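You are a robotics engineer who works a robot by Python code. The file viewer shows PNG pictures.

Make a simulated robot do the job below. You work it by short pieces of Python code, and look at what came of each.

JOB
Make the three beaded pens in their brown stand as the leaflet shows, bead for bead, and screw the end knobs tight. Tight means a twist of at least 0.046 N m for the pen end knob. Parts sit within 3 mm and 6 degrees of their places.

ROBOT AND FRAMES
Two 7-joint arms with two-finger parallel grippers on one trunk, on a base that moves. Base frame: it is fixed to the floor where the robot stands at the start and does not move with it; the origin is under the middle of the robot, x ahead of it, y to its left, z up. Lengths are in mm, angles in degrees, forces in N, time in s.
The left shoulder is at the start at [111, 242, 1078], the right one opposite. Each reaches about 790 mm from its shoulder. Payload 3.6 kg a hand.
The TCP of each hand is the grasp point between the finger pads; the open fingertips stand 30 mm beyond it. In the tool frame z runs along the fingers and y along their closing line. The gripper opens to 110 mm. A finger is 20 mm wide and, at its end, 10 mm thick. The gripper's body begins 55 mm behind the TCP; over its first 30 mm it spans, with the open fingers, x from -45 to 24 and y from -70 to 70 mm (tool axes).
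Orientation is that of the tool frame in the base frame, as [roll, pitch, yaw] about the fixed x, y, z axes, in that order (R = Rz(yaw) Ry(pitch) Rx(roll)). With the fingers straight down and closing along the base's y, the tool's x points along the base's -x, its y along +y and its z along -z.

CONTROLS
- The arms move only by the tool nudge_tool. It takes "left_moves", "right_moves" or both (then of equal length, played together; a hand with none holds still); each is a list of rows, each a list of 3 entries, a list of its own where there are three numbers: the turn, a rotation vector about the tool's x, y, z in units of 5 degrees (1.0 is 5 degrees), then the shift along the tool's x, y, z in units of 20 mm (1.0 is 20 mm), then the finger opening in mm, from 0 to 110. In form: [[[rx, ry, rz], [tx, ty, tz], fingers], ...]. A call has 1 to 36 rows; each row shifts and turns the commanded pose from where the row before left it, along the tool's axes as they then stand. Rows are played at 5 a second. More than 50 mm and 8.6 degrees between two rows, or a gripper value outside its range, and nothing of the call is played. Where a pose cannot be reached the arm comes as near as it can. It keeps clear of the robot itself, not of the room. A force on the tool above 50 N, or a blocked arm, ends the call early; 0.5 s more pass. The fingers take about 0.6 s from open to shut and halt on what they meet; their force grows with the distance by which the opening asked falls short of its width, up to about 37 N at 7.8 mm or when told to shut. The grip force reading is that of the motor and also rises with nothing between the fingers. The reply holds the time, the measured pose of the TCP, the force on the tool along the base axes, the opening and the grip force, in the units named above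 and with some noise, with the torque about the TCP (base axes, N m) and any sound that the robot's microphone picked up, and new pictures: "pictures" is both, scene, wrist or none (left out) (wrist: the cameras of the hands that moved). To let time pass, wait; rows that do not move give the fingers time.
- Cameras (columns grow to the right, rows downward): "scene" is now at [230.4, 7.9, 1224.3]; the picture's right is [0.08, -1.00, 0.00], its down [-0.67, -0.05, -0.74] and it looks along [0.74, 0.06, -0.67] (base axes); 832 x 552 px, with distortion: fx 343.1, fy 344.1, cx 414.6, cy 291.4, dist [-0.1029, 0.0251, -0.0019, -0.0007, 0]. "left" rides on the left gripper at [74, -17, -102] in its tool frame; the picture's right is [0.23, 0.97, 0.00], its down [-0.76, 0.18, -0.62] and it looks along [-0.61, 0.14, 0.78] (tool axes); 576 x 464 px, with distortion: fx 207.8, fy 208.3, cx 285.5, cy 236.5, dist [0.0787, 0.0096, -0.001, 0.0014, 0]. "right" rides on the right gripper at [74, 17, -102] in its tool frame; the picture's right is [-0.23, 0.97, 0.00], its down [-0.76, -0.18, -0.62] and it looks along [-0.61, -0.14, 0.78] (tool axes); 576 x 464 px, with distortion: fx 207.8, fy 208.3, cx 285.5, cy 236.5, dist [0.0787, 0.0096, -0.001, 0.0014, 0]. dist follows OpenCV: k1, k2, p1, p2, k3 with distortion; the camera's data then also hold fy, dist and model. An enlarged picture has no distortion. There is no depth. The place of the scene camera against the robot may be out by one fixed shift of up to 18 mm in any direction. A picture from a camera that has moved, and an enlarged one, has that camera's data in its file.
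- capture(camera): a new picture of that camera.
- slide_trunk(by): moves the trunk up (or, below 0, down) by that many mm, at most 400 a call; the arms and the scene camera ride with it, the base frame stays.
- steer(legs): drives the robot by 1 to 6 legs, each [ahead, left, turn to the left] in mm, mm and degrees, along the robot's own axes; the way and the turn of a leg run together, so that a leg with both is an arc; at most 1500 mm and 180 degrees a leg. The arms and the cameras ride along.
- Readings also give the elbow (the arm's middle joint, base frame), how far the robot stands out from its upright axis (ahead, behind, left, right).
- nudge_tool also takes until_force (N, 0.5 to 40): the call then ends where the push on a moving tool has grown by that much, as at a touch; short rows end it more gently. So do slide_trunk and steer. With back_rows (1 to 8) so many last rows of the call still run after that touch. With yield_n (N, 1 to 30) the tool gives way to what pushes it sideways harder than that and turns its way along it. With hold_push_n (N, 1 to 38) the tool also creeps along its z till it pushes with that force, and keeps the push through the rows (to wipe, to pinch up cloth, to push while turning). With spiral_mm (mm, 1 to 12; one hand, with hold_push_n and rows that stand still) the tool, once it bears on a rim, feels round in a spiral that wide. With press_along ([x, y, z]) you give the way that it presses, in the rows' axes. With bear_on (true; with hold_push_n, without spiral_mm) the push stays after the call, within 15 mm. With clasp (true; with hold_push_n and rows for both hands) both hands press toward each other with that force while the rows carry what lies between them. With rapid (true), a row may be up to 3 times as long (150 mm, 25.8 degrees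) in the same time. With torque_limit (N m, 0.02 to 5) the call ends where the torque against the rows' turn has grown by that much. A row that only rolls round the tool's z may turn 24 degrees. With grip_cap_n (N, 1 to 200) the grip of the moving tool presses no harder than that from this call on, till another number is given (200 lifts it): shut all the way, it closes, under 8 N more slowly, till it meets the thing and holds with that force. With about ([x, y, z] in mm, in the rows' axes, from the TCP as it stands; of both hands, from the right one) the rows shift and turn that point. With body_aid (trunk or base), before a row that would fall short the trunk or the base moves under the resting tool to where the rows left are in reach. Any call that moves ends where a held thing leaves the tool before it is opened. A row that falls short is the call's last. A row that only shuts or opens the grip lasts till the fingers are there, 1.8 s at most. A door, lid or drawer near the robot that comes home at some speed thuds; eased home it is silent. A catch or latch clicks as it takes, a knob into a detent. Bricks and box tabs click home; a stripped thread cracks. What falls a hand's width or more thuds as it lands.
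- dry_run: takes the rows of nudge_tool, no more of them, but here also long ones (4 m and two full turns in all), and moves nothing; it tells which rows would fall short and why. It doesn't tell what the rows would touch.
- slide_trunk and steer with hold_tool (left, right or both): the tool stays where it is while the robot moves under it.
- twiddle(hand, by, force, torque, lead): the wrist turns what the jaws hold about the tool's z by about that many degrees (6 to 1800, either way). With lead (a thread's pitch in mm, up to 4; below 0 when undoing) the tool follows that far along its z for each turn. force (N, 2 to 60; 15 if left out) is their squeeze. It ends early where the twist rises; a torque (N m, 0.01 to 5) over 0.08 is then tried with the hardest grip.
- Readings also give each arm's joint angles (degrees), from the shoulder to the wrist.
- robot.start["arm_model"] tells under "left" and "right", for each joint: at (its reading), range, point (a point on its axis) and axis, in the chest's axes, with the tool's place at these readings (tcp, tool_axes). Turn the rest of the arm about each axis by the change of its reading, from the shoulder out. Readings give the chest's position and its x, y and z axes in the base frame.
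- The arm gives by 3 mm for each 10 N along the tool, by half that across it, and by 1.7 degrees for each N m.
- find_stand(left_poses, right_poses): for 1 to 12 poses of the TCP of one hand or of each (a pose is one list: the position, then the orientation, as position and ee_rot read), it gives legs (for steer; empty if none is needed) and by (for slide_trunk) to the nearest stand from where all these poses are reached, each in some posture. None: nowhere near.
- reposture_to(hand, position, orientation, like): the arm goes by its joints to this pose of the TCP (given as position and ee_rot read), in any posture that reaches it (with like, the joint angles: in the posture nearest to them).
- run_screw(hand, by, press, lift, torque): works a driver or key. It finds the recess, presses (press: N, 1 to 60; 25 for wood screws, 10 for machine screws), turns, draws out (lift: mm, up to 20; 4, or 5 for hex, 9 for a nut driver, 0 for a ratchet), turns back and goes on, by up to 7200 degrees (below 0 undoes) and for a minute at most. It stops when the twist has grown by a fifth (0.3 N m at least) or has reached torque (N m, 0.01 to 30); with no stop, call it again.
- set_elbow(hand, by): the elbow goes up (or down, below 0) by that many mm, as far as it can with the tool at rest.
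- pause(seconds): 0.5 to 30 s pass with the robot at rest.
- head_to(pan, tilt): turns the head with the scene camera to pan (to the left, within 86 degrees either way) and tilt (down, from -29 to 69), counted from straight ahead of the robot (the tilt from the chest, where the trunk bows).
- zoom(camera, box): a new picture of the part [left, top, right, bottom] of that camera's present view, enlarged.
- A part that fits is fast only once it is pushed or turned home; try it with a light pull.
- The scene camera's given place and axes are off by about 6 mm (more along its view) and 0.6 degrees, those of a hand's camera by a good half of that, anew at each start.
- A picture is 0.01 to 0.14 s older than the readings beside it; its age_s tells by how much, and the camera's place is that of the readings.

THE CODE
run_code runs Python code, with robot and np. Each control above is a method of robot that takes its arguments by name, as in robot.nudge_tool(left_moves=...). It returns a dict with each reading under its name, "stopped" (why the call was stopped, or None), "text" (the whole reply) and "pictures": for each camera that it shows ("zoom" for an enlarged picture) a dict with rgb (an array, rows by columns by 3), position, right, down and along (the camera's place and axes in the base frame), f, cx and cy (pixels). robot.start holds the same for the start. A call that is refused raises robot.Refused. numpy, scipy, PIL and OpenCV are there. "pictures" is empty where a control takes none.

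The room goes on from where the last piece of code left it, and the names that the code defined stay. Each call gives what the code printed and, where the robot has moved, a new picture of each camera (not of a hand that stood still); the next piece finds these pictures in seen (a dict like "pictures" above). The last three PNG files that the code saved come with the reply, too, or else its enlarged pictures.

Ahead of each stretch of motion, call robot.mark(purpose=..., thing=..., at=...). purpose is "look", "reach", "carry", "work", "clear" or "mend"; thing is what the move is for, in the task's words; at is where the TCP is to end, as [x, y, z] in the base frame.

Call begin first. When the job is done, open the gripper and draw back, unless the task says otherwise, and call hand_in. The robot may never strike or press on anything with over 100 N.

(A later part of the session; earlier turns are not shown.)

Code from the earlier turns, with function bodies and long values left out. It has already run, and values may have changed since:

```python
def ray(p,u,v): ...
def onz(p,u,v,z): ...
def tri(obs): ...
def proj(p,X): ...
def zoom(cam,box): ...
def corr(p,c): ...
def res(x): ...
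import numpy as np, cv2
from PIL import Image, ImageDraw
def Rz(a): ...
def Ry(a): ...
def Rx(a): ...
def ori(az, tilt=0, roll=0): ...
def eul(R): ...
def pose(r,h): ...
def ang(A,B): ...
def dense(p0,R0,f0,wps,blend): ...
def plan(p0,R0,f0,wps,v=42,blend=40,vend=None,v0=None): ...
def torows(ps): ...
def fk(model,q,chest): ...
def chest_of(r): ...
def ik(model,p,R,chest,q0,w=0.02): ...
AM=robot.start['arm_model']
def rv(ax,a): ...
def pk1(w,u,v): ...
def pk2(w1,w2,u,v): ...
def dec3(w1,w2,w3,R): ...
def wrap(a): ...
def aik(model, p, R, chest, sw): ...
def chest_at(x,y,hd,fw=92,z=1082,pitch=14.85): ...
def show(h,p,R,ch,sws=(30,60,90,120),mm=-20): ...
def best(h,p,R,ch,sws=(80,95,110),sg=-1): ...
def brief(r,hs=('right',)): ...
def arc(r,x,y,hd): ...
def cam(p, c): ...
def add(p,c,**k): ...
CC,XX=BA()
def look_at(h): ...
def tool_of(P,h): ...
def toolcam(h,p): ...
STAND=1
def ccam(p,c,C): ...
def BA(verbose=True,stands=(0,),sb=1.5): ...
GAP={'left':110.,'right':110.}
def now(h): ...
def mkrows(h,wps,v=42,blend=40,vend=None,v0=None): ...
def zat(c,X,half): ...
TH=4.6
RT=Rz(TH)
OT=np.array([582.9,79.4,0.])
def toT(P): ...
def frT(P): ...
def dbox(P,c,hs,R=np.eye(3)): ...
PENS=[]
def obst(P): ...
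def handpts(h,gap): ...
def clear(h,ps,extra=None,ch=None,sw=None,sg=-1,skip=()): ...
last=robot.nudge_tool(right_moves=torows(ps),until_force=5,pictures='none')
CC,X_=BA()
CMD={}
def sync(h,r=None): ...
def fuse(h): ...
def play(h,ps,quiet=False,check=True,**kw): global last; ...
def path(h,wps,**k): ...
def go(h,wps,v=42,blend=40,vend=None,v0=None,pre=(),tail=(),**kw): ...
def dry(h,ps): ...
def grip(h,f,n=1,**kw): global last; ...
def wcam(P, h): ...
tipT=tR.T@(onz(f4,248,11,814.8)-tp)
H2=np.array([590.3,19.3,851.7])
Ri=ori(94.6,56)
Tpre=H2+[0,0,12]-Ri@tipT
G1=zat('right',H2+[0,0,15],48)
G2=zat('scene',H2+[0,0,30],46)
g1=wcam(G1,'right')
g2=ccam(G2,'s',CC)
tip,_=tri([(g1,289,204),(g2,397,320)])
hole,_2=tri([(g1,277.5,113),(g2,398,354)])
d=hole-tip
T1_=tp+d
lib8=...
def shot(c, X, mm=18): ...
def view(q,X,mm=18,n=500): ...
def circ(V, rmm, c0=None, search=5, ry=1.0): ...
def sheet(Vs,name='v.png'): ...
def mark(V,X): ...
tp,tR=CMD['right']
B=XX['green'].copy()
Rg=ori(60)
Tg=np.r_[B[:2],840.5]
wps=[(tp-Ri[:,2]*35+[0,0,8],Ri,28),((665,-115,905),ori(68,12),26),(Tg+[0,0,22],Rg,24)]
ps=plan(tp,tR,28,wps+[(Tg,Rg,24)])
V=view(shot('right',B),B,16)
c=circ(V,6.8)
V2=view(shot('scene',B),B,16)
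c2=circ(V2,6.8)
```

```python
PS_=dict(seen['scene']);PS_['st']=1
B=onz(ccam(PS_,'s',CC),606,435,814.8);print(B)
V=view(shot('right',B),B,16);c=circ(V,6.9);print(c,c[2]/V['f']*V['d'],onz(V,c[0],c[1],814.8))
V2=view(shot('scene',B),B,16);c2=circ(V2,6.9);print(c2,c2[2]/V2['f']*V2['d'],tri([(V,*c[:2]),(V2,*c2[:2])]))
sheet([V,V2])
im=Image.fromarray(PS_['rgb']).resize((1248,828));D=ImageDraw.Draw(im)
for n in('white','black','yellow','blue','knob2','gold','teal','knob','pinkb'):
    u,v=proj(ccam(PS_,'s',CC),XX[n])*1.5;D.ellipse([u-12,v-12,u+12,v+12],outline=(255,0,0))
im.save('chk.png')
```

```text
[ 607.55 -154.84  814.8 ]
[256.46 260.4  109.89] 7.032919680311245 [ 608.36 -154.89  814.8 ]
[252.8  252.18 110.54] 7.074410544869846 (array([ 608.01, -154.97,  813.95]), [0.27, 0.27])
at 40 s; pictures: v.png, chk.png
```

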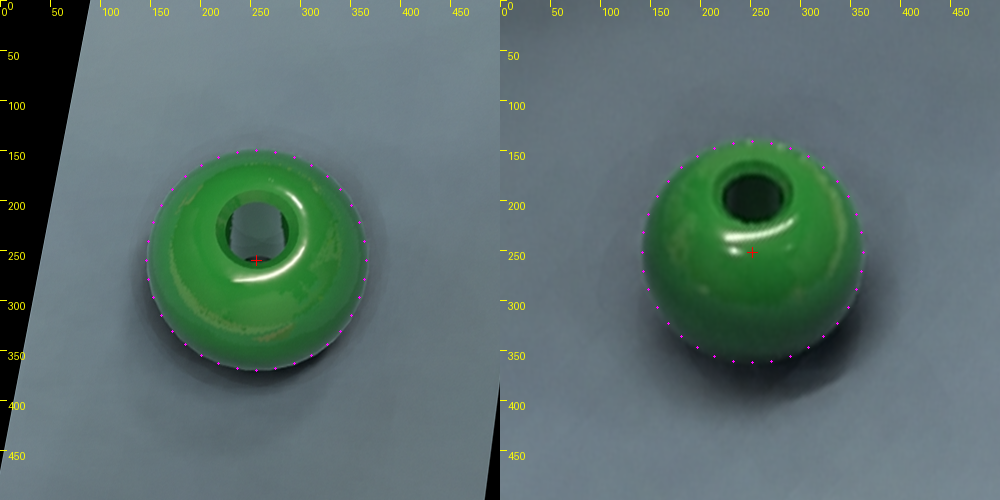

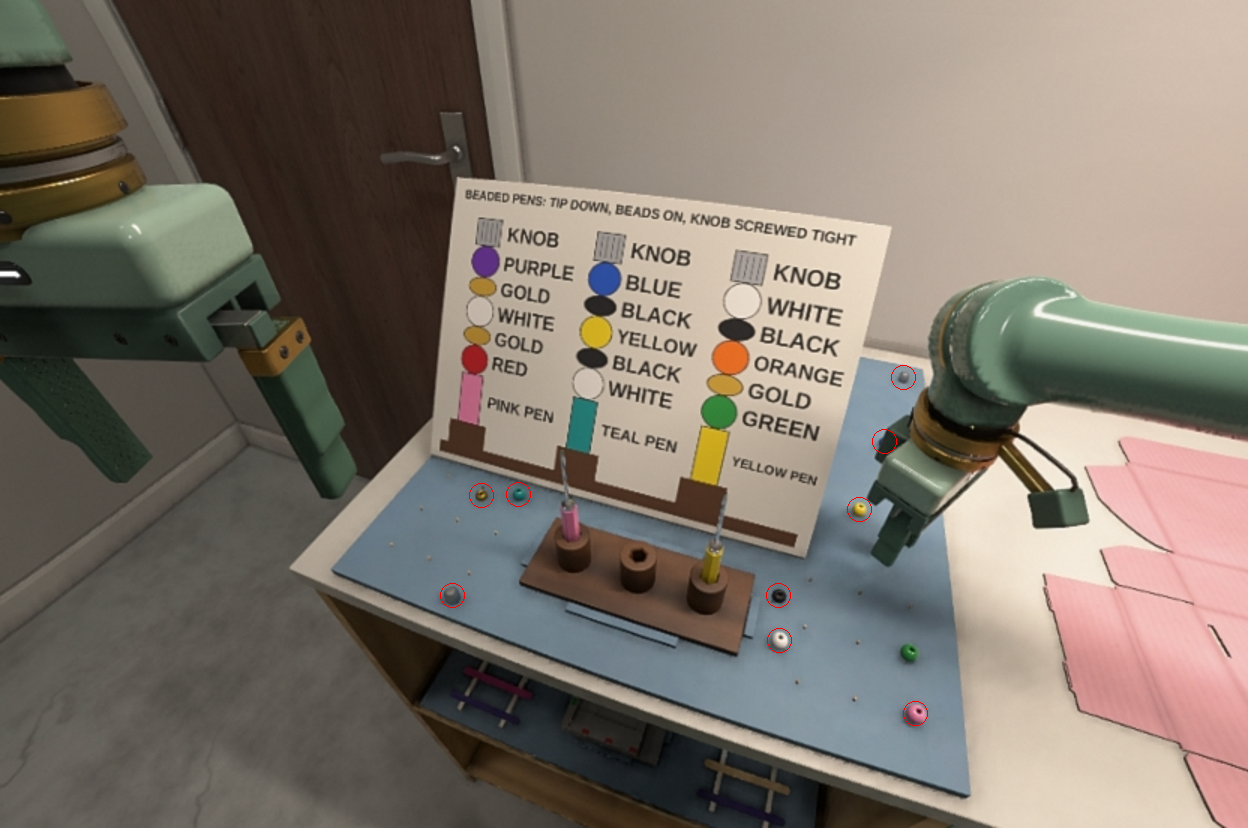

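```python
B=np.array([608.2,-155.0,814.5]);Rg=ori(35);Tg=np.r_[B[:2],840.3]
robot.mark(purpose='reach',thing='green bead',at=Tg.tolist())
go('right',[(Tg+[0,0,26],Rg,24),(Tg,Rg,24)],blend=14,vend=5)
V=view(shot('right',B),B,16);c=circ(V,7);print(c,c[2]/V['f']*V['d'],onz(V,c[0],c[1],814.5))
V2=view(shot('scene',B),B,16);c2=circ(V2,7);print(c2,c2[2]/V2['f']*V2['d'],tri([(V,*c[:2]),(V2,*c2[:2])]))
tp,tR=CMD['right'];print(tR.T@(onz(V,c[0],c[1],814.5)-tp))
sheet([V,V2])
```

```text
t=41.6 stop=None
 right p=[607.5, -154.8, 840.7] rot=[-179.8, -0.2, -145.3] F=[-0.2, 0.1, 0.0] T=[0.01, 0.03, -0.01] gap=24.4 gf=0.0
   q=[112.9, 54.0, -109.8, 126.7, 113.2, -91.6, 84.7] E=[588.4, -436.4, 1101.8]
  cmd [ 608.13 -155.01  840.44] err (array([ 0.15, -0.27,  0.75]), array([-0.7,  0.2,  0.4]), array([-0.12,  0.07, -0.22]))
[258.   253.78 112.34] 7.190071959335139 [ 608.13 -155.58  814.5 ]
[258.18 253.95 107.33] 6.869201594632899 (array([ 608.24, -155.51,  813.95]), [0.17, 0.17])
[ 0.32 -0.46 25.94]
at 42 s; pictures: scene, right, v.png
```

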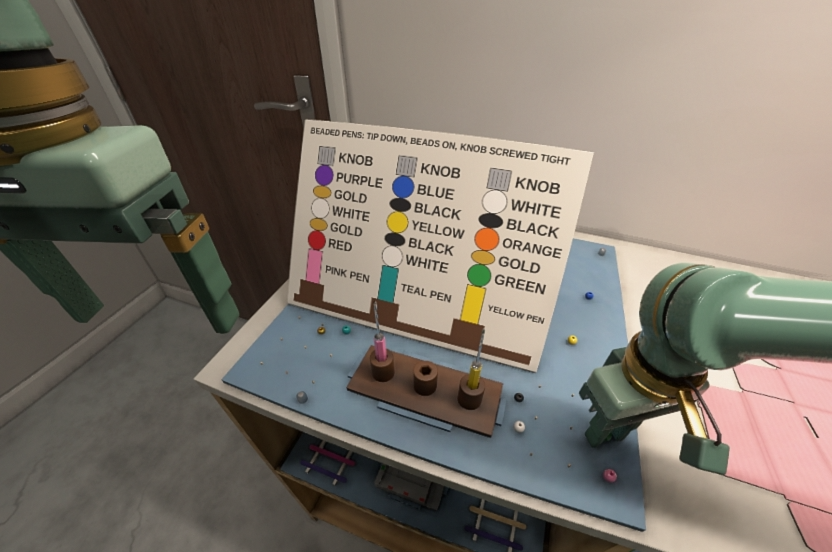

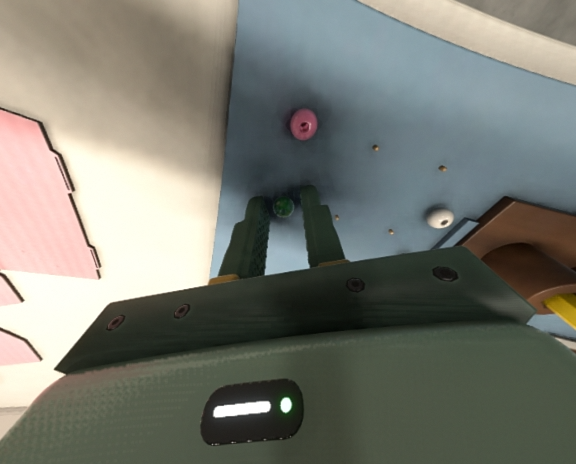

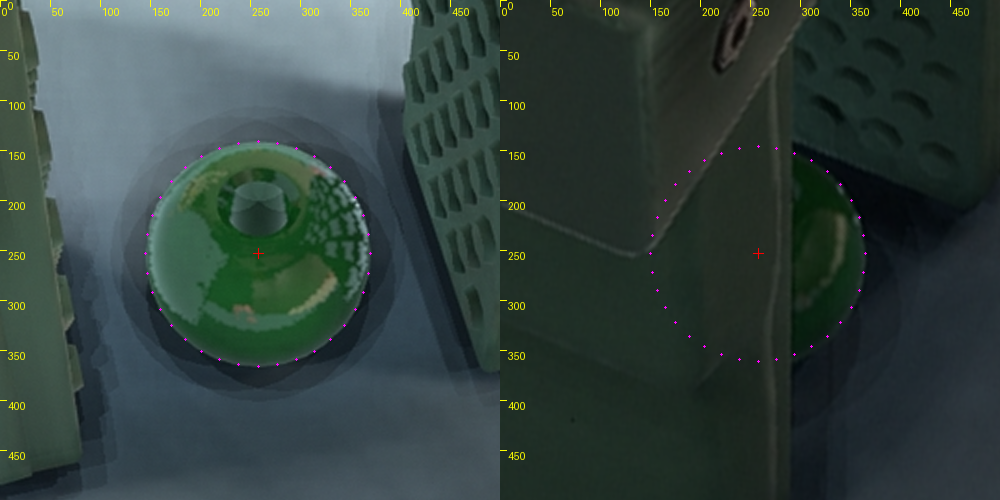

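```python
off=tR.T@(onz(V,c[0],c[1],814.5)-tp)
p1=tp+tR@[0,off[1],0]
play('right',[(tp,tR,24),(p1,tR,24),(p1,tR,0)],grip_cap_n=15,quiet=True);print(last['right_finger_gap'],last['right_grip_force'],last['right_force'])
V=view(shot('right',B),B,16);c=circ(V,7);tp,tR=CMD['right']
bT=tR.T@(onz(V,c[0],c[1],814.3)-tp);print(bT,c[2]/V['f']*V['d'])
ROD2=np.array([589.3,17.8,952.7])
V2=view(shot('scene',ROD2),ROD2,16);mark(V2,ROD2)
sheet([V,V2])
```

```text
13.2 11.1 [0.3, -0.3, 0.6]
[ 0.18 -0.   26.21] 7.014814971611661
at 43 s; pictures: scene, right, v.png
```

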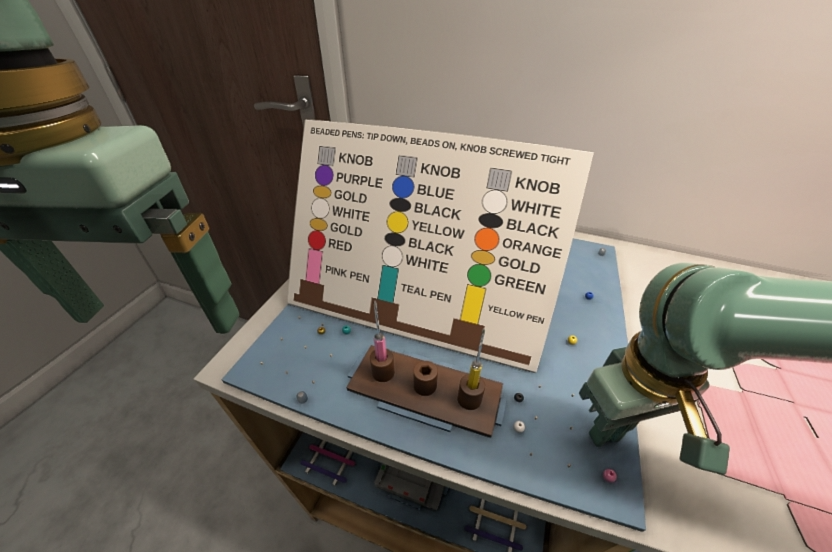

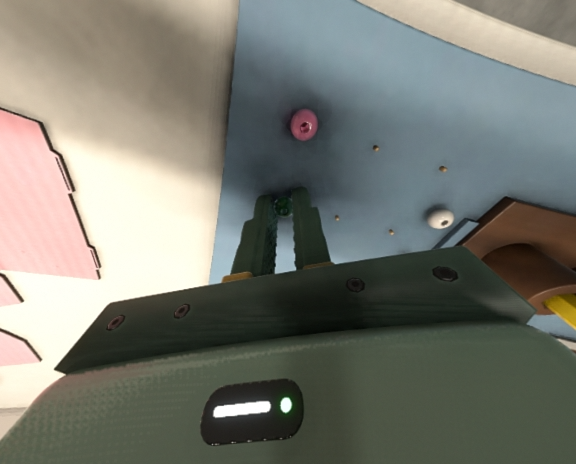

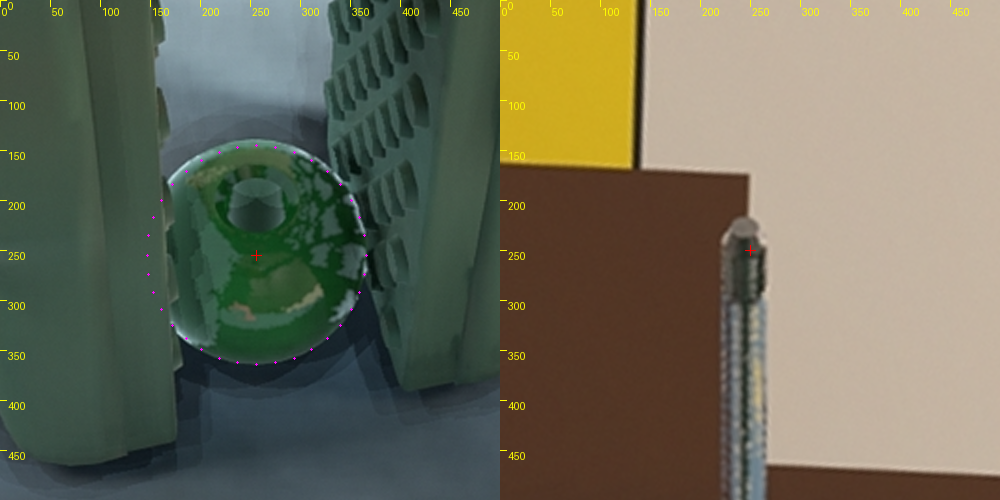

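```python
Rt=ori(33);ROD2=np.array([590.2,18.2,953.5])
Tp=ROD2+[0,0,18]-Rt@bT
wps=[(tp+[0,2,40],tR,0),((598,-90,990),Rt,0),(Tp+[0,-15,10],Rt,0),(Tp,Rt,0)]
ps=path('right',wps);print(len(ps),dry('right',ps),clear('right',ps[1:],[bT+[0,0,7]],chest_of(last),100))
robot.mark(purpose='carry',thing='green bead',at=(Tp-[0,0,70]).tolist())
go('right',wps,vend=6)
tp,tR=CMD['right'];Bw=tp+tR@bT;M=(Bw+ROD2)/2
V=view(shot('right',M),M,18);c=circ(V,7,proj(V,Bw),2);mark(V,ROD2)
V2=view(shot('scene',M),M,18);c2=circ(V2,7,proj(V2,Bw),3);mark(V2,ROD2)
print(c,c2,tri([(V,*c[:2]),(V2,*c2[:2])]),Bw)
sheet([V,V2])
```

```text
10 every row is in reach {'load-pen-61': (4.5, 8), 'hand-pen-61': (7.7, 8), 'load-table': (15.9, 0), 'joint-': (17, 0), 'hand-table': (19.1, 0)}
t=45.4 stop=None
 right p=[591.8, 17.8, 995.9] rot=[179.6, -0.2, -147.2] F=[0.7, -0.9, -0.4] T=[0.0, 0.03, -0.04] gap=13.1 gf=14.3
   q=[131.5, 21.1, -102.2, 102.4, 145.1, -99.7, 94.8] E=[600.1, -272.3, 1210.2]
  cmd [590.6   18.35 997.53] err (array([1.07, 0.95, 0.06]), array([ 1.45, -0.5 , -1.81]), array([ 0.22,  0.35, -0.07]))
[248.89 181.41 104.11] [246.33 145.32  98.88] (array([589.42,  18.18, 973.84]), [0.2, 0.2]) [590.42  18.26 971.33]
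at 45 s; pictures: scene, right, v.png
```

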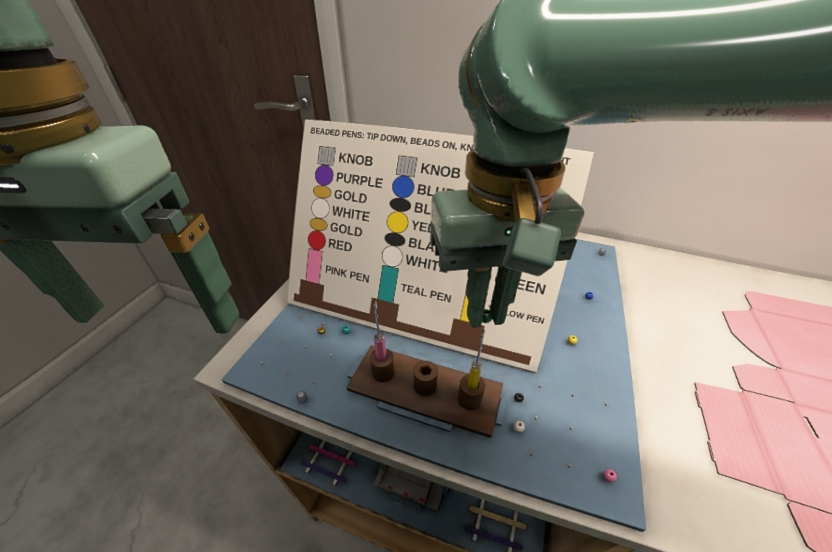

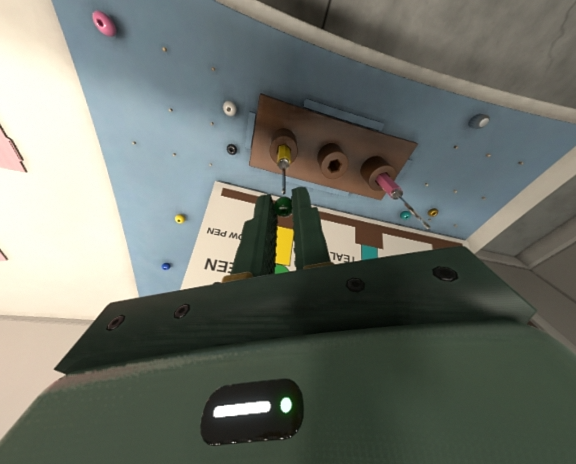

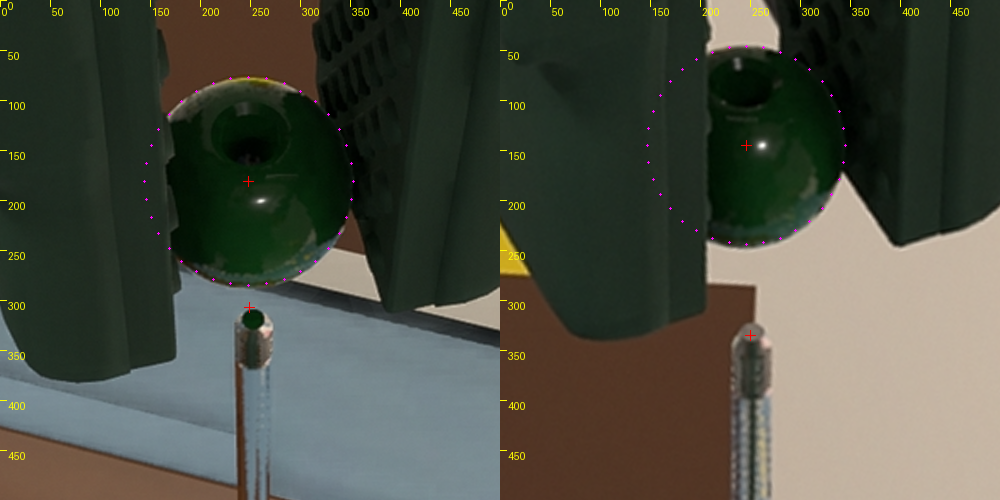

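```python
rt,e=tri([(V,253,319),(V2,251,333)]);bb,e2=tri([(V,*c[:2]),(V2,*c2[:2])]);print(rt,e,bb,e2,rt-bb)
for z in(952,953.5,955,956.5):print(z,onz(V,253,319,z)-Bw)
print('hole top pred',proj(V,Bw+[0,0,6.5]),proj(V2,bb+[0,0,6.5]))
```

```text
[588.41  17.6  955.63] [0.3, 0.3] [589.42  18.18 973.84] [0.2, 0.2] [ -1.02  -0.58 -18.21]
952 [ -0.35  -0.36 -19.33]
953.5 [ -1.06  -0.61 -17.83]
955 [ -1.77  -0.86 -16.33]
956.5 [ -2.48  -1.11 -14.83]
hole top pred [250.1  136.47] [248.97  79.91]
at 45 s; pictures: none, as the robot has not moved
```

```python
def thread(h,d,deep=11):
    tp,tR=CMD[h];T=tp+d;f=GAP[h]
    zs=[11.5,8.5,6,3.5,0,-4]+list(np.arange(-8,-deep+0.1,-4))+[-deep]
    zs=[z for z in zs if z<-d[2]-1]
    ps=[(tp,tR,f)]+[(T+[0,0,z],tR,f) for z in zs]
    return play(h,ps,until_force=4)
robot.mark(purpose='carry',thing='green bead',at=(tp+rt-bb-[0,0,11]).tolist())
thread('right',rt-bb)
tp,tR=CMD['right'];Bw=tp+tR@bT
V=view(shot('right',Bw),Bw,18);V2=view(shot('scene',Bw),Bw,18);sheet([V,V2])
```

```text
t=47.4 stop=None
 right p=[589.2, 17.5, 968.6] rot=[179.6, -0.2, -147.2] F=[-0.3, -0.4, -0.2] T=[-0.01, 0.03, 0.01] gap=13.1 gf=14.1
   q=[128.4, 21.4, -103.3, 104.6, 140.1, -96.6, 95.3] E=[606.2, -271.5, 1196.6]
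  cmd [589.61  17.73 968.23] err (array([ 0.6 , -0.19, -1.23]), array([-0.39, -0.27,  0.28]), array([ 0.08,  0.31, -0.06]))
at 47 s; pictures: scene, right, v.png
```

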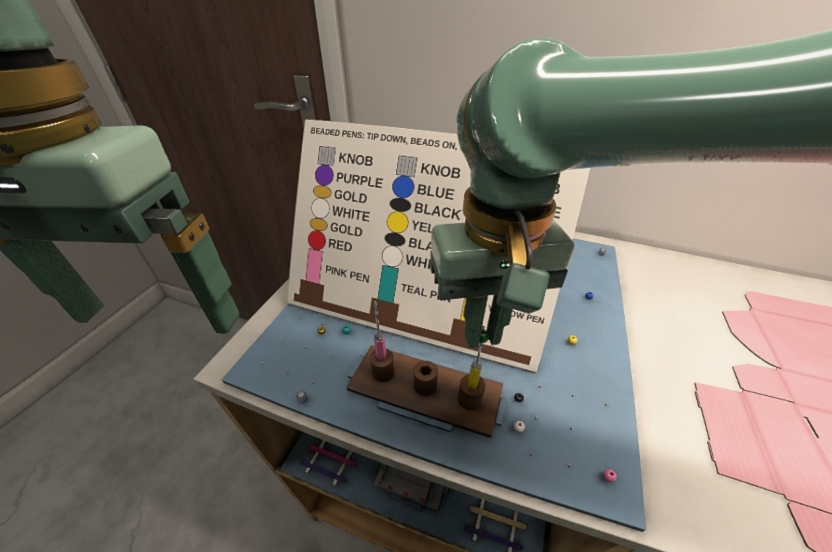

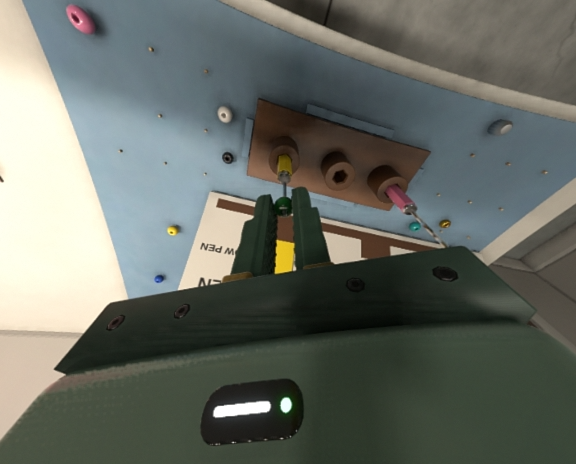

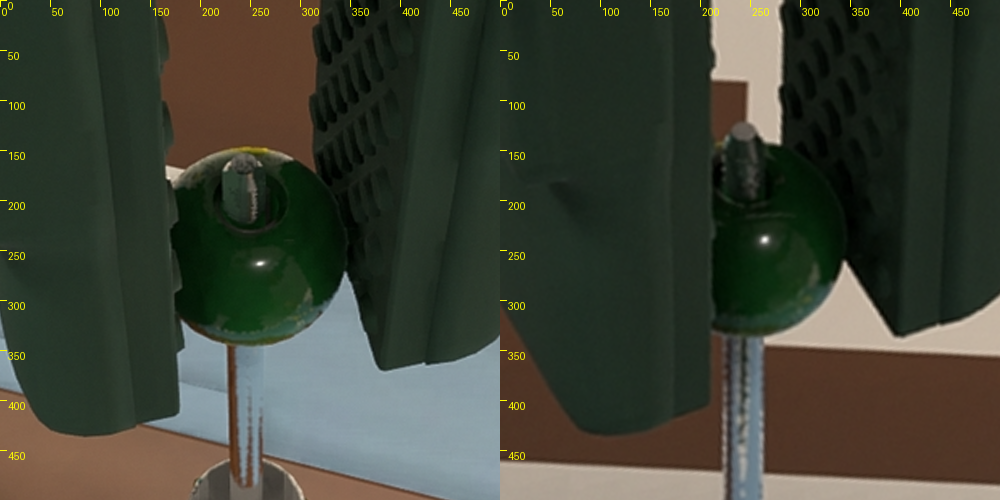

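```python
lib9=r'''
def fkJ(model,q,chest):
    R=np.eye(3);t=np.zeros(3);pts=[];axs=[]
    for a0,pt,ax,qi in zip(model['at'],model['point'],model['axis'],q):
        pt=np.array(pt);ax=np.array(ax);ax=ax/np.linalg.norm(ax)
        pts.append(R@pt+t);axs.append(R@ax)
        Rj=cv2.Rodrigues(ax*np.radians(qi-a0))[0]
        t=t+R@(pt-Rj@pt);R=R@Rj
    cp,cR=chest;p=cp+cR@(R@np.array(model['tcp'])+t);pts=cp+np.array(pts)@cR.T;axs=np.array(axs)@cR.T
    return p,cR@R@np.array(model['tool_axes']).T,pts,np.r_[np.cross(axs,p-pts).T,axs.T*200]
def track(h,q,ps,ch,sub=3):
    m=AM[h];rg=np.array(m['range']);q=np.array(q,float);out=[]
    for (p0,R0,_),(p1,R1,f) in zip(ps[:-1],ps[1:]):
        w=cv2.Rodrigues(R1@R0.T)[0].ravel()
        for t in list(np.arange(1,sub+1)/sub)+[1]:
            pt=p0+(p1-p0)*t;Rt=cv2.Rodrigues(w*t)[0]@R0
            p,R,pts,J=fkJ(m,q,ch);e=np.r_[pt-p,200*cv2.Rodrigues(Rt@R.T)[0].ravel()]
            free=np.ones(7,bool)
            for _ in range(3):
                Jf=J*free;dq=np.degrees(Jf.T@np.linalg.solve(Jf@Jf.T+25*np.eye(6),e))
                bad=((q+dq>rg[:,1])|(q+dq<rg[:,0]))&free
                if not bad.any():break
                free&=~bad
            q=np.clip(q+dq,rg[:,0],rg[:,1])
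        p,R,pts,J=fkJ(m,q,ch);out.append((q.copy(),pts,np.linalg.norm(p-p1)))
    return out
def swiv(pts,h):
    S,E,W=pts[1],pts[3],pts[5];n=(W-S)/np.linalg.norm(W-S);u=np.array([0,0,-1.]);u=u-n*(n@u);u/=np.linalg.norm(u);v=np.cross(n,u)*(1 if h=='left' else -1)
    return np.degrees(np.arctan2((E-S)@v,(E-S)@u))%360
'''
exec(lib9)
ch=chest_of(last)
log=[([114.8,50.7,-82.0,66.9,130.6,-85.9,-0.6]),[115.9,39.5,-116.9,78.7,164.2,-114.2,85.3],[111.2,38.2,-116.9,75.1,163.4,-113.5,82.5],[93.8,33.6,-83.4,116.5,83.8,-45.4,24.0],[87.2,33.2,-85.1,113.5,78.6,-41.2,18.7],[115.1,37.9,-113.8,100.8,158.3,-98.1,99.4],[111.7,37.6,-114.0,100.2,154.4,-95.5,97.7],[92.5,57.6,-82.8,128.9,98.8,-41.8,4.4],[85.3,57.5,-84.4,127.0,93.3,-36.9,-1.2],[110.5,47.1,-102.0,105.2,121.9,-98.5,47.7],[112.9,54.0,-109.8,126.7,113.2,-91.6,84.7],[131.5,21.1,-102.2,102.4,145.1,-99.7,94.8]]
for qa,qb in zip(log[:-1],log[1:]):
    pa,Ra,pta=fk(AM['right'],qa,ch);pb,Rb,ptb=fk(AM['right'],qb,ch)
    o=track('right',qa,plan(pa,Ra,0,[(pb,Rb,0)]),ch)
    print(round(swiv(pta,'right')),'-> real',round(swiv(ptb,'right')),'model',round(swiv(o[-1][1],'right')))
print(swiv(fk(AM['left'],last['left_joint angles'],ch)[2],'left'),last['left_joint angles'])
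for z in (700,500): print(robot.find_stand(left_poses=[[500,200,z,180,0,180]])['text'])
```

```text
80 -> real 111 model 110
111 -> real 112 model 112
112 -> real 82 model 80
82 -> real 81 model 81
81 -> real 108 model 108
108 -> real 108 model 108
108 -> real 86 model 84
86 -> real 86 model 87
86 -> real 98 model 100
98 -> real 101 model 100
101 -> real 110 model 109
100.41568831802189 [148.0, 52.9, -101.1, 125.5, 163.4, -116.2, 110.4]
legs: []
by: 0.0
legs: []
by: -100.0
at 47 s; pictures: scene
```

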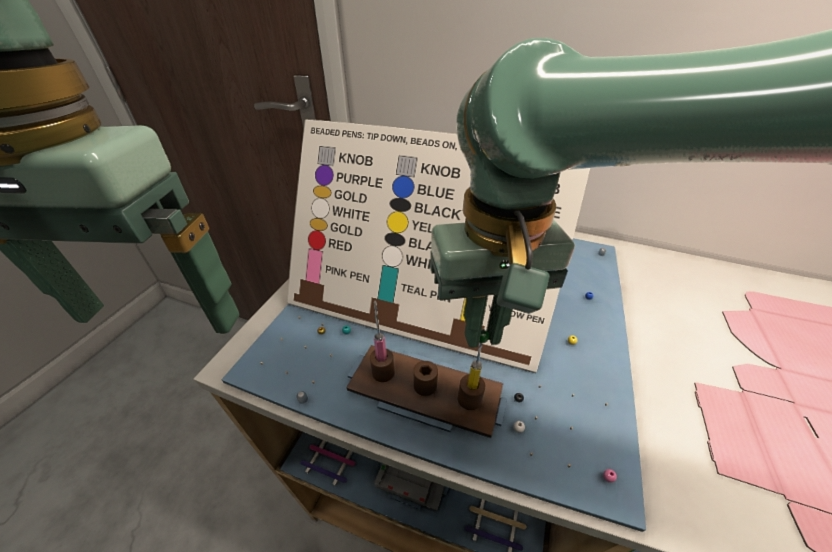

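```python
lib10=r'''
def dtri(T,y):
    # easel rib: triangle in the table's x-z plane
    A=np.array([[80,812.],[262,812.],[205,1030.]]);P=T[...,[0,2]];d=[];ins=np.ones(len(P),bool)
    for i in range(3):
        a,b=A[i],A[(i+1)%3];t=np.clip((P-a)@(b-a)/((b-a)@(b-a)),0,1);d.append(np.linalg.norm(P-a-t[:,None]*(b-a),axis=1))
        ins&=((b-a)[0]*(P-a)[:,1]-(b-a)[1]*(P-a)[:,0])>=0
    d=np.where(ins,0,np.min(d,0));return np.hypot(d,np.maximum(np.abs(T[...,1]-y)-3,0))
RL=Ry(29.6)
def obst(P):
    T=toT(P);o={}
    o['leaf']=dbox(T,(154,67,943),(4,212,153),RL)
    o['rib']=np.minimum(dtri(T,-58),dtri(T,192))
    o['wall']=512-T[...,0]
    o['table']=dbox(T,(200,-300,400),(305,628,408.3))
    o['stand']=dbox(T,(0,0,831),(17,79,22))
    for y in PENS:o['pen%d'%y]=dbox(T,(0,y,885),(7,7,70))
    return o
def armclear(pts):
    P=np.r_[np.linspace(pts[5],pts[3],8),np.linspace(pts[3],pts[1],8)];o=obst(P)
    return {k:o[k].min()-55 for k in('leaf','rib','wall','table')}
def chestT(xb,yb,hd,fw,z,pitch):
    b=frT([xb,yb,0]);return chest_at(b[0],b[1],hd+TH,fw,z,pitch)
'''
exec(lib10)
for n in('red','goldB','whiteB','goldC','purple','knob3','orange','blackC','whiteC','blackB','ttip','trod'):print(n,np.round(toT(XX[n])),end='; ')
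tg=[np.r_[XX[n][:2],840] for n in('red','goldB','whiteB','goldC','purple','knob3','blackC','whiteC')]+[np.r_[frT([0,62,0])[:2],985],np.r_[frT([0,-62,0])[:2],985]]
def armscore(ch,p,sw,h='left'):
    S=ch[0]+ch[1]@np.array([19.3,241.7 if h=='left' else -241.7,0]);W=p+[0,0,190];d=np.linalg.norm(W-S)
    if d>597:return 597-d
    n=(W-S)/d;a=(313.4**2-289.5**2+d*d)/(2*d);hh=np.sqrt(313.4**2-a*a);u=np.array([0,0,-1.]);u=u-n*(n@u);u/=np.linalg.norm(u);v=np.cross(n,u)*(1 if h=='left' else -1)
    E=S+a*n+hh*(u*np.cos(np.radians(sw))+v*np.sin(np.radians(sw)))
    return min(armclear([S,S,S,E,W,W]).values())
out=[]
for fw,z,pi in[(92,1082,14.85),(168,1052,28),(0,1100,0),(0,1170,0)]:
  for hd,yb in[(-90,560),(-105,585),(-120,600)]:
    for xb in(-160,-120,-80,-40,0,40):
      for sw in(100,115,130,145):
        c=chestT(xb,yb,hd,fw,z,pi);s=[armscore(c,p,sw) for p in tg];out.append((round(min(s)),fw,z,hd,xb,sw,np.round(s)))
print()
for o in sorted(out,key=lambda o:-o[0])[:14]:print(o)
```

```text
red [455. 174. 815.]; goldB [293. -55. 813.]; whiteB [437. 115. 815.]; goldC [458.   6. 813.]; purple [293. 111. 815.]; knob3 [440.  46. 815.]; orange [ 312. -146.  815.]; blackC [397.  -6. 813.]; whiteC [418. 204. 815.]; blackB [ 362. -143.  813.]; ttip [444. 233. 815.]; trod [305. 240. 815.]; 
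(-1, 92, 1082, -90, -120, 145, array([ 2.,  3., 20., -1., 14., 17., 20., 39., 92., 76.]))
(-1, 92, 1082, -90, -80, 130, array([ 2.,  7., 15., -1., 19., 17., 43., 10., 53., 39.]))
(-1, 92, 1082, -90, -80, 145, array([ 2., 10., 20., -1., 18., 17., 38., 38., 75., 54.]))
(-1, 92, 1082, -90, -40, 145, array([ 0., 15., 13., -1., 19., 17., 53.,  5., 63., 35.]))
(-1, 92, 1082, -105, -80, 145, array([ 2.,  8., 20., -1., 15., 17., 19., 39., 78., 66.]))
(-1, 92, 1082, -105, -40, 130, array([ 2.,  4.,  8., -1., 19., 17., 31.,  9., 38., 27.]))
(-1, 92, 1082, -105, -40, 145, array([ 2.,  7., 20., -1., 19., 17., 28., 35., 57., 44.]))
(-1, 92, 1082, -120, -40, 145, array([ 2.,  6., 20., -1., 15., 17.,  8., 39., 69., 64.]))
(-1, 92, 1082, -120, 0, 145, array([ 2.,  2., 20., -1., 19., 17., 14., 39., 46., 37.]))
(-1, 92, 1082, -120, 40, 145, array([ 2.,  2., 10., -1., 19., 17., 19., 10., 29., 16.]))
(-1, 0, 1100, -120, -80, 130, array([ 2.,  2., 20., -1., 19., 17., 30., 39., 85., 72.]))
(-1, 0, 1100, -120, -80, 145, array([  2.,   1.,  20.,  -1.,  14.,  17.,  29.,  39., 109.,  91.]))
(-1, 0, 1100, -120, -40, 130, array([ 2., 15., 16., -1., 19., 17., 48.,  6., 72., 54.]))
(-1, 0, 1100, -120, -40, 145, array([ 2.,  9., 20., -1., 17., 17., 46., 33., 93., 70.]))
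at 47 s; pictures: none, as the robot has not moved
```

```python
def show2(h,n,p,R,ch,sw):
    s=[x for x in aik(AM[h],p,R,ch,sw) if x[0][0]>-10]
    print(n,' | '.join('%s m%d'%(np.round(x[0]).astype(int).tolist(),x[1]) for x in sorted(s,key=lambda x:x[0][5])))
c1=chest_of(last)
for az in(-25,5,35):
    show2('left','gold%d'%az,np.r_[XX['gold'][:2],840],ori(az),c1,105)
    show2('left','thr%d'%az,[589,18,995],ori(az),c1,105)
cL=chestT(-85,560,-90,92,1082,14.85)
for sw in(135,):
  for n,az,t in[('red',4.6,15),('goldC',-20,15),('whiteB',-20,10),('goldB',-100,10),('purple',-100,10),('knob3',-60,0),('orange',-90,22),('blackC',-60,0),('whiteC',-40,0)]:
    R=ori(az,t);show2('left',n,XX[n]-R[:,2]*26,R,cL,sw)
  for y in(62,-62):
    for az,t in[(-45,0),(-45,15),(-100,22)]:
        R=ori(az,t);show2('left','thr',frT([0,y,970])-R[:,2]*26,R,cL,sw)
  show2('left','over',frT([227,100,1135]),ori(-45,0),cL,sw)
  show2('left','pen',frT([370,236,843]),ori(4.6,0),cL,sw)
```

```text
gold-25 [111, 33, -109, 88, 122, -89, 35] m38 | [111, 33, -109, 88, -110, 89, 162] m9
thr-25 [124, 3, -94, 87, 144, -107, 72] m20 | [124, 3, -94, 87, -105, 107, -176] m-4
gold5 [111, 33, -109, 88, 122, -89, 65] m38 | [111, 33, -109, 88, -110, 89, -168] m4
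thr5 [124, 3, -94, 87, 144, -107, 102] m20 | [124, 3, -94, 87, -105, 107, -146] m25
gold35 [111, 33, -109, 88, 123, -89, 95] m38 | [111, 33, -109, 88, -110, 89, -138] m34
thr35 [124, 3, -94, 87, 144, -107, 132] m20 | [124, 3, -94, 87, -105, 107, -116] m26
red [2, 120, -22, 115, 106, -62, 135] m27 | [2, 120, -22, 115, -108, 62, -79] m27
goldC [141, 53, -162, 82, 121, -61, 97] m-15 | [141, 53, -162, 82, -92, 61, -116] m-15
whiteB [170, 59, 171, 107, 114, -56, 102] m-23 | [170, 59, 171, 107, -96, 56, -108] m-23
goldB [134, 42, -151, 81, 136, -54, 18] m-4 | [134, 42, -151, 81, -73, 54, 169] m-4
purple [165, 54, 180, 123, 108, -43, 38] m-32 | [165, 54, 180, 123, -94, 43, -164] m-32
knob3 [146, 56, -167, 81, 141, -67, 43] m-20 | [146, 56, -167, 81, -75, 67, -174] m-20
orange [123, 37, -145, 63, 137, -46, 17] m2 | [123, 37, -145, 63, -67, 46, 173] m0
blackC [135, 49, -155, 73, 145, -70, 47] m-8 | [135, 49, -155, 73, -74, 70, -171] m-8
whiteC [14, 120, -34, 118, 122, -55, 72] m26 | [14, 120, -34, 118, -87, 55, -138] m26
thr [150, 17, -128, 100, 155, -79, 122] m9 | [150, 17, -128, 100, -71, 79, -103] m19
thr [150, 14, -123, 106, 140, -84, 140] m20 | [150, 14, -123, 106, -88, 84, -89] m20
thr [156, 23, -128, 120, 120, -59, 85] m14 | [156, 23, -128, 120, -91, 59, -126] m14
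thr [136, 6, -130, 61, 163, -94, 108] m0 | [136, 6, -130, 61, -73, 94, -128] m17
thr [139, 6, -127, 73, 144, -89, 120] m19 | [139, 6, -127, 73, -88, 89, -112] m19
thr [145, 16, -131, 91, 131, -60, 62] m15 | [145, 16, -131, 91, -81, 60, -150] m15
over [4, 146, 21, 99, 176, -101, 94] m-11 | [4, 146, 21, 99, -67, 101, -148] m1
pen [19, 123, -38, 131, 113, -53, 128] m13 | [19, 123, -38, 131, -95, 53, -80] m13
at 47 s; pictures: none, as the robot has not moved
```

```python
import time
def cyc(n,az,t,y,azt,zo=1128):
    R=ori(az,t);g=XX[n]-R[:,2]*26;Rt=ori(azt,t);th=frT([0,y,971])-Rt[:,2]*26
    gT=toT(g);yo=0.5*(min(gT[1],150)+max(y,0));Rm=ori((az+azt)/2,t)
    return g,R,th,Rt,[(frT([120,yo,zo]),Rm,0),(frT([max(310,gT[0]-70),yo*0.3+gT[1]*0.7,zo]),Rm,0),(g+[0,0,70],R,0),(g,R,0)]
JOB=[('red',0,15,62,-45),('goldB',-95,10,62,-60),('whiteB',-20,10,62,-45),('goldC',-20,15,62,-45),('purple',-95,10,62,-60),('knob3',-50,0,62,-50),('orange',-90,22,-62,-70),('blackC',-55,0,-62,-50),('whiteC',-40,0,-62,-45)]
def simul(c,sw,jobs=JOB,verbose=False):
    p=frT([0,62,1000]);R=ori(-45)
    s=[x for x in aik(AM['left'],p,R,c,sw) if x[0][0]>30 and x[0][5]<0]
    if not s:return -999,None
    q=s[0][0];res=[]
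    for n,az,t,y,azt in jobs:
        g,Rg,th,Rt,w=cyc(n,az,t,y,azt)
        o=track('left',q,plan(p,R,0,[(p+[0,0,40],R,0)]+w,v=60,vend=60,v0=60),c,sub=1);qg=o[-1][0];swg=swiv(o[-1][1],'left')
        o+=track('left',qg,plan(g,Rg,0,w[-2::-1]+[(th+[0,0,30],Rt,0),(th,Rt,0)],v=60,vend=60,v0=60),c,sub=1)
        q=o[-1][0];p,R=th,Rt
        cl={}
        for qq,pts,e in o:
            for k,v in armclear(pts).items():cl[k]=min(cl.get(k,999),v)
        err=max(x[2] for x in o);res.append(min(min(cl.values()),40-8*max(err-2,0)))
        if verbose:print(n,{k:round(v) for k,v in cl.items()},round(err,1),round(swg),np.round(qg),round(swiv(o[-1][1],'left')),np.round(q))
    return min(res),np.round(res)
t0=time.time();out=[]
for fw,z,pi in[(92,1082,14.85),(0,1100,0)]:
  for hd,yb in[(-75,585),(-90,560),(-105,585),(-120,600)]:
    for xb in(-160,-120,-80,-40):
      for sw in(125,):
        m,r=simul(chestT(xb,yb,hd,fw,z,pi),sw,[JOB[i] for i in(0,1,3,6,8)]);out.append((round(m),fw,hd,xb,sw,r))
for o in sorted(out,key=lambda o:-o[0])[:12]:print(o)
print(time.time()-t0)
```

```text
(-287, 0, -90, -160, 125, array([  40., -109.,  -48., -287., -177.]))
(-330, 92, -75, -160, 125, array([  40., -330.,    3., -190., -131.]))
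(-332, 0, -105, -80, 125, array([-295.,   10.,   40., -231., -332.]))
(-413, 0, -90, -120, 125, array([  35.,  -94.,   24., -413.,  -42.]))
(-428, 92, -90, -40, 125, array([ -64.,   11.,  -22.,  -12., -428.]))
(-524, 0, -105, -40, 125, array([-245.,   11.,   17.,  -12., -524.]))
(-533, 0, -90, -80, 125, array([  -2.,    8.,   40., -533., -153.]))
(-603, 0, -105, -160, 125, array([-200.,  -35.,  -32., -603., -167.]))
(-632, 0, -90, -40, 125, array([ -36.,   11.,   40.,  -45., -632.]))
(-944, 92, -90, -120, 125, array([ -65.,   11.,   22.,  -20., -944.]))
(-999, 92, -120, -160, 125, None)
(-999, 92, -120, -120, 125, None)
23.959877252578735
at 47 s; pictures: none, as the robot has not moved
```

```python
c=chestT(-85,560,-90,92,1082,14.85)
p=frT([0,62,1000]);R=ori(-45)
for br in(-1,1):
  q=[x for x in aik(AM['left'],p,R,c,120) if x[0][0]>30 and x[0][5]*br>0][0][0]
  for job in(JOB[0],):
    g,Rg,th,Rt,w=cyc(*job)
    ps=plan(p,R,0,[(p+[0,0,40],R,0)]+w,v=60,vend=60,v0=60)
    o=track('left',q,ps,c,sub=3)
    for (qq,pts,e),pp in zip(o,ps[1:]):print(np.round(toT(pp[0])),np.round(qq),round(e,1),round(swiv(pts,'left')),np.round(toT(pts[3])),round(min(armclear(pts).values())))
```

```text
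[  16.   68. 1051.] [ 147.   24. -115.   98.  156.  -99.  137.] 0.0 122 [ 257.  222. 1268.] 57
[  51.   81. 1078.] [ 154.   27. -118.  102.  158. -102.  143.] 0.0 125 [ 275.  251. 1289.] 70
[  87.   94. 1104.] [ 162.   30. -122.  105.  161. -106.  149.] 0.0 127 [ 289.  282. 1306.] 84
[ 135.  108. 1126.] [ 169.   34. -127.  108.  162. -112.  153.] 0.0 127 [ 314.  316. 1313.] 95
[ 193.  120. 1128.] [ 169.   46. -125.  111.  162. -122.  156.] 0.0 114 [ 365.  333. 1281.] 92
[ 252.  131. 1128.] [ 169.   57. -123.  113.  163. -134.  159.] 0.0 101 [ 405.  353. 1242.] 52
[ 310.  142. 1128.] [ 169.   67. -121.  113.  163. -145.  159.] 6.4 89 [ 435.  374. 1200.] 22
[ 368.  153. 1121.] [ 169.   76. -120.  110.  163. -154.  158.] 11.4 79 [ 453.  393. 1161.] 4
[ 397.  160. 1071.] [ 170.   84. -124.  114.  163. -160.  164.] 0.0 76 [ 464.  410. 1124.] -7
[ 415.  165. 1014.] [ 164.   91. -125.  117.  149. -152.  161.] 0.0 75 [ 469.  425. 1086.] -12
[433. 170. 958.] [ 162.   97. -130.  118.  133. -143.  155.] 0.0 76 [ 469.  442. 1055.] -12
[447. 175. 900.] [ 162.  102. -138.  117.  119. -133.  150.] 0.0 78 [ 466.  455. 1029.] -9
[448. 175. 840.] [ 158.  102. -146.  116.  104. -117.  143.] 0.0 84 [ 465.  461. 1022.] -8
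[  16.   68. 1051.] [ 147.   24. -114.   98.  -85.   99. -103.] 0.0 122 [ 258.  221. 1266.] 56
[  51.   81. 1078.] [ 153.   27. -116.  102.  -87.  103. -100.] 0.0 123 [ 277.  248. 1285.] 68
[  87.   94. 1104.] [ 160.   31. -119.  105.  -89.  109.  -98.] 0.0 125 [ 294.  276. 1300.] 80
[ 135.  108. 1126.] [ 167.   36. -124.  108.  -93.  114. -100.] 0.0 124 [ 319.  311. 1307.] 93
[ 193.  120. 1128.] [ 169.   46. -125.  111. -102.  122. -108.] 0.0 114 [ 365.  333. 1281.] 92
[ 252.  131. 1128.] [ 169.   57. -123.  113. -116.  134. -121.] 0.0 101 [ 405.  353. 1242.] 52
[ 310.  142. 1128.] [ 169.   67. -121.  112. -133.  148. -139.] 0.0 89 [ 434.  374. 1202.] 23
[ 368.  153. 1121.] [ 170.   75. -120.  110. -154.  164. -162.] 0.0 79 [ 452.  393. 1164.] 5
[ 397.  160. 1071.] [ 167.   84. -122.  114. -159.  161. -158.] 0.0 75 [ 464.  409. 1122.] -7
[ 415.  165. 1014.] [ 162.   91. -123.  117. -159.  152. -147.] 0.0 75 [ 469.  425. 1086.] -12
[433. 170. 958.] [ 159.   97. -128.  118. -158.  142. -136.] 0.0 76 [ 469.  442. 1057.] -12
[447. 175. 900.] [ 159.  101. -136.  117. -157.  131. -126.] 0.0 78 [ 467.  456. 1033.] -10
[448. 175. 840.] [ 155.  102. -144.  116. -153.  115. -115.] 0.0 85 [ 466.  461. 1027.] -9
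at 47 s; pictures: none, as the robot has not moved
```

```python
def feas(c,p,R,br,sws=np.arange(60,150,8)):
    o=[]
    for sw in sws:
        s=[x for x in aik(AM['left'],p,R,c,sw) if x[0][0]>30 and x[0][5]*br>0]
        if not s:o.append(-99);continue
        q,m,E,W=s[0];S=c[0]+c[1]@np.array([19.3,241.7,0]);rg=np.array(AM['left']['range'])
        m=np.min(np.minimum(q-rg[:,0],rg[:,1]-q)[:6])
        cl=armclear([S,S,S,E,W,W]);cl['wall']=512-E[0]*RT[0,0]-E[1]*RT[1,0]+OT@RT[:,0]-55
        o.append(min(min(cl.values()),30+m*5 if m<0 else 99))
    return np.array(o)
def report(c,t,azs=None):
    S=c[0]+c[1]@np.array([19.3,241.7,0]);rows={}
    for n in('red','whiteC','whiteB','goldC','knob3','blackC','purple','goldB','orange'):
        d=XX[n]-S;az=np.degrees(np.arctan2(d[1],d[0]));az=max(az,-80) if n not in('purple','goldB','orange') else -95
        R=ori(az,0 if n=='knob3' else t);rows[n]=feas(c,XX[n]-R[:,2]*26,R,-1)
    for n,P in(('th0',[0,62,965]),('th2',[0,-62,965]),('over1',[160,50,1105]),('over2',[320,80,1105])):
        R=ori(-90,t);rows[n]=feas(c,frT(P)-R[:,2]*26,R,-1)
    return rows
out=[]
for fw,z,pi in[(92,1082,14.85),(0,1100,0),(0,1170,0),(0,1240,0)]:
  for hd,yb in[(-90,560),(-110,590)]:
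    for xb in(-160,-110,-60,-10):
      for t in(15,30):
        r=report(chestT(xb,yb,hd,fw,z,pi),t);k=r.pop('knob3');M=np.array(list(r.values()))
        out.append((round(M.min(0).max()),round(M.max(1).min()),z,hd,xb,t,60+8*int(M.min(0).argmax()),round(k.max())))
for o in sorted(out,key=lambda o:-o[0])[:12]:print(o)
```

```text
(3, 18, 1082, -90, -110, 30, 108, 56)
(-4, 6, 1082, -110, -60, 30, 108, 38)
(-18, -9, 1082, -90, -160, 30, 92, 47)
(-20, -14, 1082, -110, -110, 30, 92, 32)
(-34, -1, 1082, -110, -10, 15, 92, 2)
(-37, -37, 1082, -90, -60, 15, 92, 10)
(-41, -38, 1082, -110, -160, 30, 84, 8)
(-45, -26, 1082, -110, -110, 15, 100, 32)
(-49, -38, 1082, -90, -160, 15, 84, 47)
(-49, -26, 1082, -110, -160, 15, 84, 8)
(-51, -11, 1082, -110, -10, 30, 84, 2)
(-84, -37, 1082, -90, -60, 30, 76, 10)
at 47 s; pictures: none, as the robot has not moved
```

```python
def trip(X,az,t,y,azt,yo,to,zo=1108):
    R=ori(az,t);g=X-R[:,2]*26;Rt=ori(azt,t);th=frT([0,y,971])-Rt[:,2]*26
    gT=toT(X);Ra=ori(azt*0.67+az*0.33,to);Rb=ori(azt*0.33+az*0.67,to)
    a=frT([150,yo,zo])-Ra[:,2]*26;b=frT([max(300,gT[0]-110),yo,zo])-Rb[:,2]*26
    return g,R,th,Rt,[(a,Ra,0),(b,Rb,0),(g+[0,0,60],R,0),(g,R,0)]
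def evalq(o,ps):
    cl={}
    for qq,pts,e in o:
        for k,v in armclear(pts).items():
            if k=='wall':v=512-toT(pts[3])[0]-55
            cl[k]=min(cl.get(k,999),v)
    hc=clear('left',ps,skip=('table','stand','pen61','pen-61','pen0'))
    hm=min([v[0] for k,v in hc.items()]+[60])
    return cl,hm,max(x[2] for x in o)
def one(c,X,az,t,y,azt,yo,to,br=-1,sw=120):
    g,Rg,th,Rt,w=trip(X,az,t,y,azt,yo,to)
    s=[x for x in aik(AM['left'],th,Rt,c,sw) if x[0][0]>30 and x[0][5]*br>0]
    if not s or s[0][1]<0:return -999,None
    ps=plan(th,Rt,0,[(th+[0,0,40],Rt,0)]+w,v=60,vend=60,v0=60)
    o=track('left',s[0][0],ps,c,sub=2);cl,hm,err=evalq(o,ps)
    return min(min(cl.values()),hm,40-8*max(err-1.5,0)),({k:round(v) for k,v in cl.items() if v<60},round(hm),round(err,1),round(swiv(o[-1][1],'left')),np.round(o[-1][0]).astype(int).tolist())
t0=time.time()
for n,azs,ts,y in[('red',(-30,),(15,),62),('whiteB',(-40,),(12,),62),('goldC',(-40,),(18,),62),('knob3',(-60,),(0,),62),('goldB',(-100,),(15,),62),('purple',(-100,),(15,),62),('orange',(-95,),(25,),-62),('blackC',(-70,),(10,),-62),('whiteC',(-50,),(0,),-62)]:
    line=[]
    for xb in(-200,-160,-120,-80,-40):
        c=chestT(xb,560,-90,92,1082,14.85)
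        r=[(one(c,XX[n],az,t,y,-70,yo,to)[0],yo,to) for az in azs for t in ts for yo in(-20,60) for to in(15,30)]
        line.append(tuple(int(v) for v in max(r)))
    print(n,line)
print(time.time()-t0)
```

```text
red [(-1, 60, 30), (-1, 60, 30), (-1, 60, 30), (-16, 60, 15), (-56, 60, 30)]
whiteB [(6, 60, 30), (6, 60, 30), (6, 60, 30), (-17, -20, 15), (-55, -20, 15)]
goldC [(-7, 60, 30), (-7, 60, 30), (-7, 60, 30), (-7, 60, 30), (-31, -20, 30)]
knob3 [(-10, 60, 30), (-10, 60, 30), (-10, 60, 30), (-10, 60, 30), (-30, -20, 30)]
goldB [(-7, 60, 30), (0, -20, 30), (0, -20, 30), (0, -20, 30), (-4, -20, 15)]
purple [(-1, 60, 15), (-1, 60, 15), (-1, 60, 15), (-14, -20, 15), (-48, -20, 15)]
orange [(-52, 60, 30), (-42, -20, 15), (-9, -20, 15), (7, -20, 30), (7, -20, 15)]
blackC [(10, -20, 15), (29, 60, 15), (29, 60, 15), (16, -20, 15), (-17, -20, 30)]
whiteC [(11, 60, 30), (11, 60, 30), (11, 60, 30), (-16, -20, 30), (-56, 60, 30)]
22.309739351272583
at 47 s; pictures: none, as the robot has not moved
```

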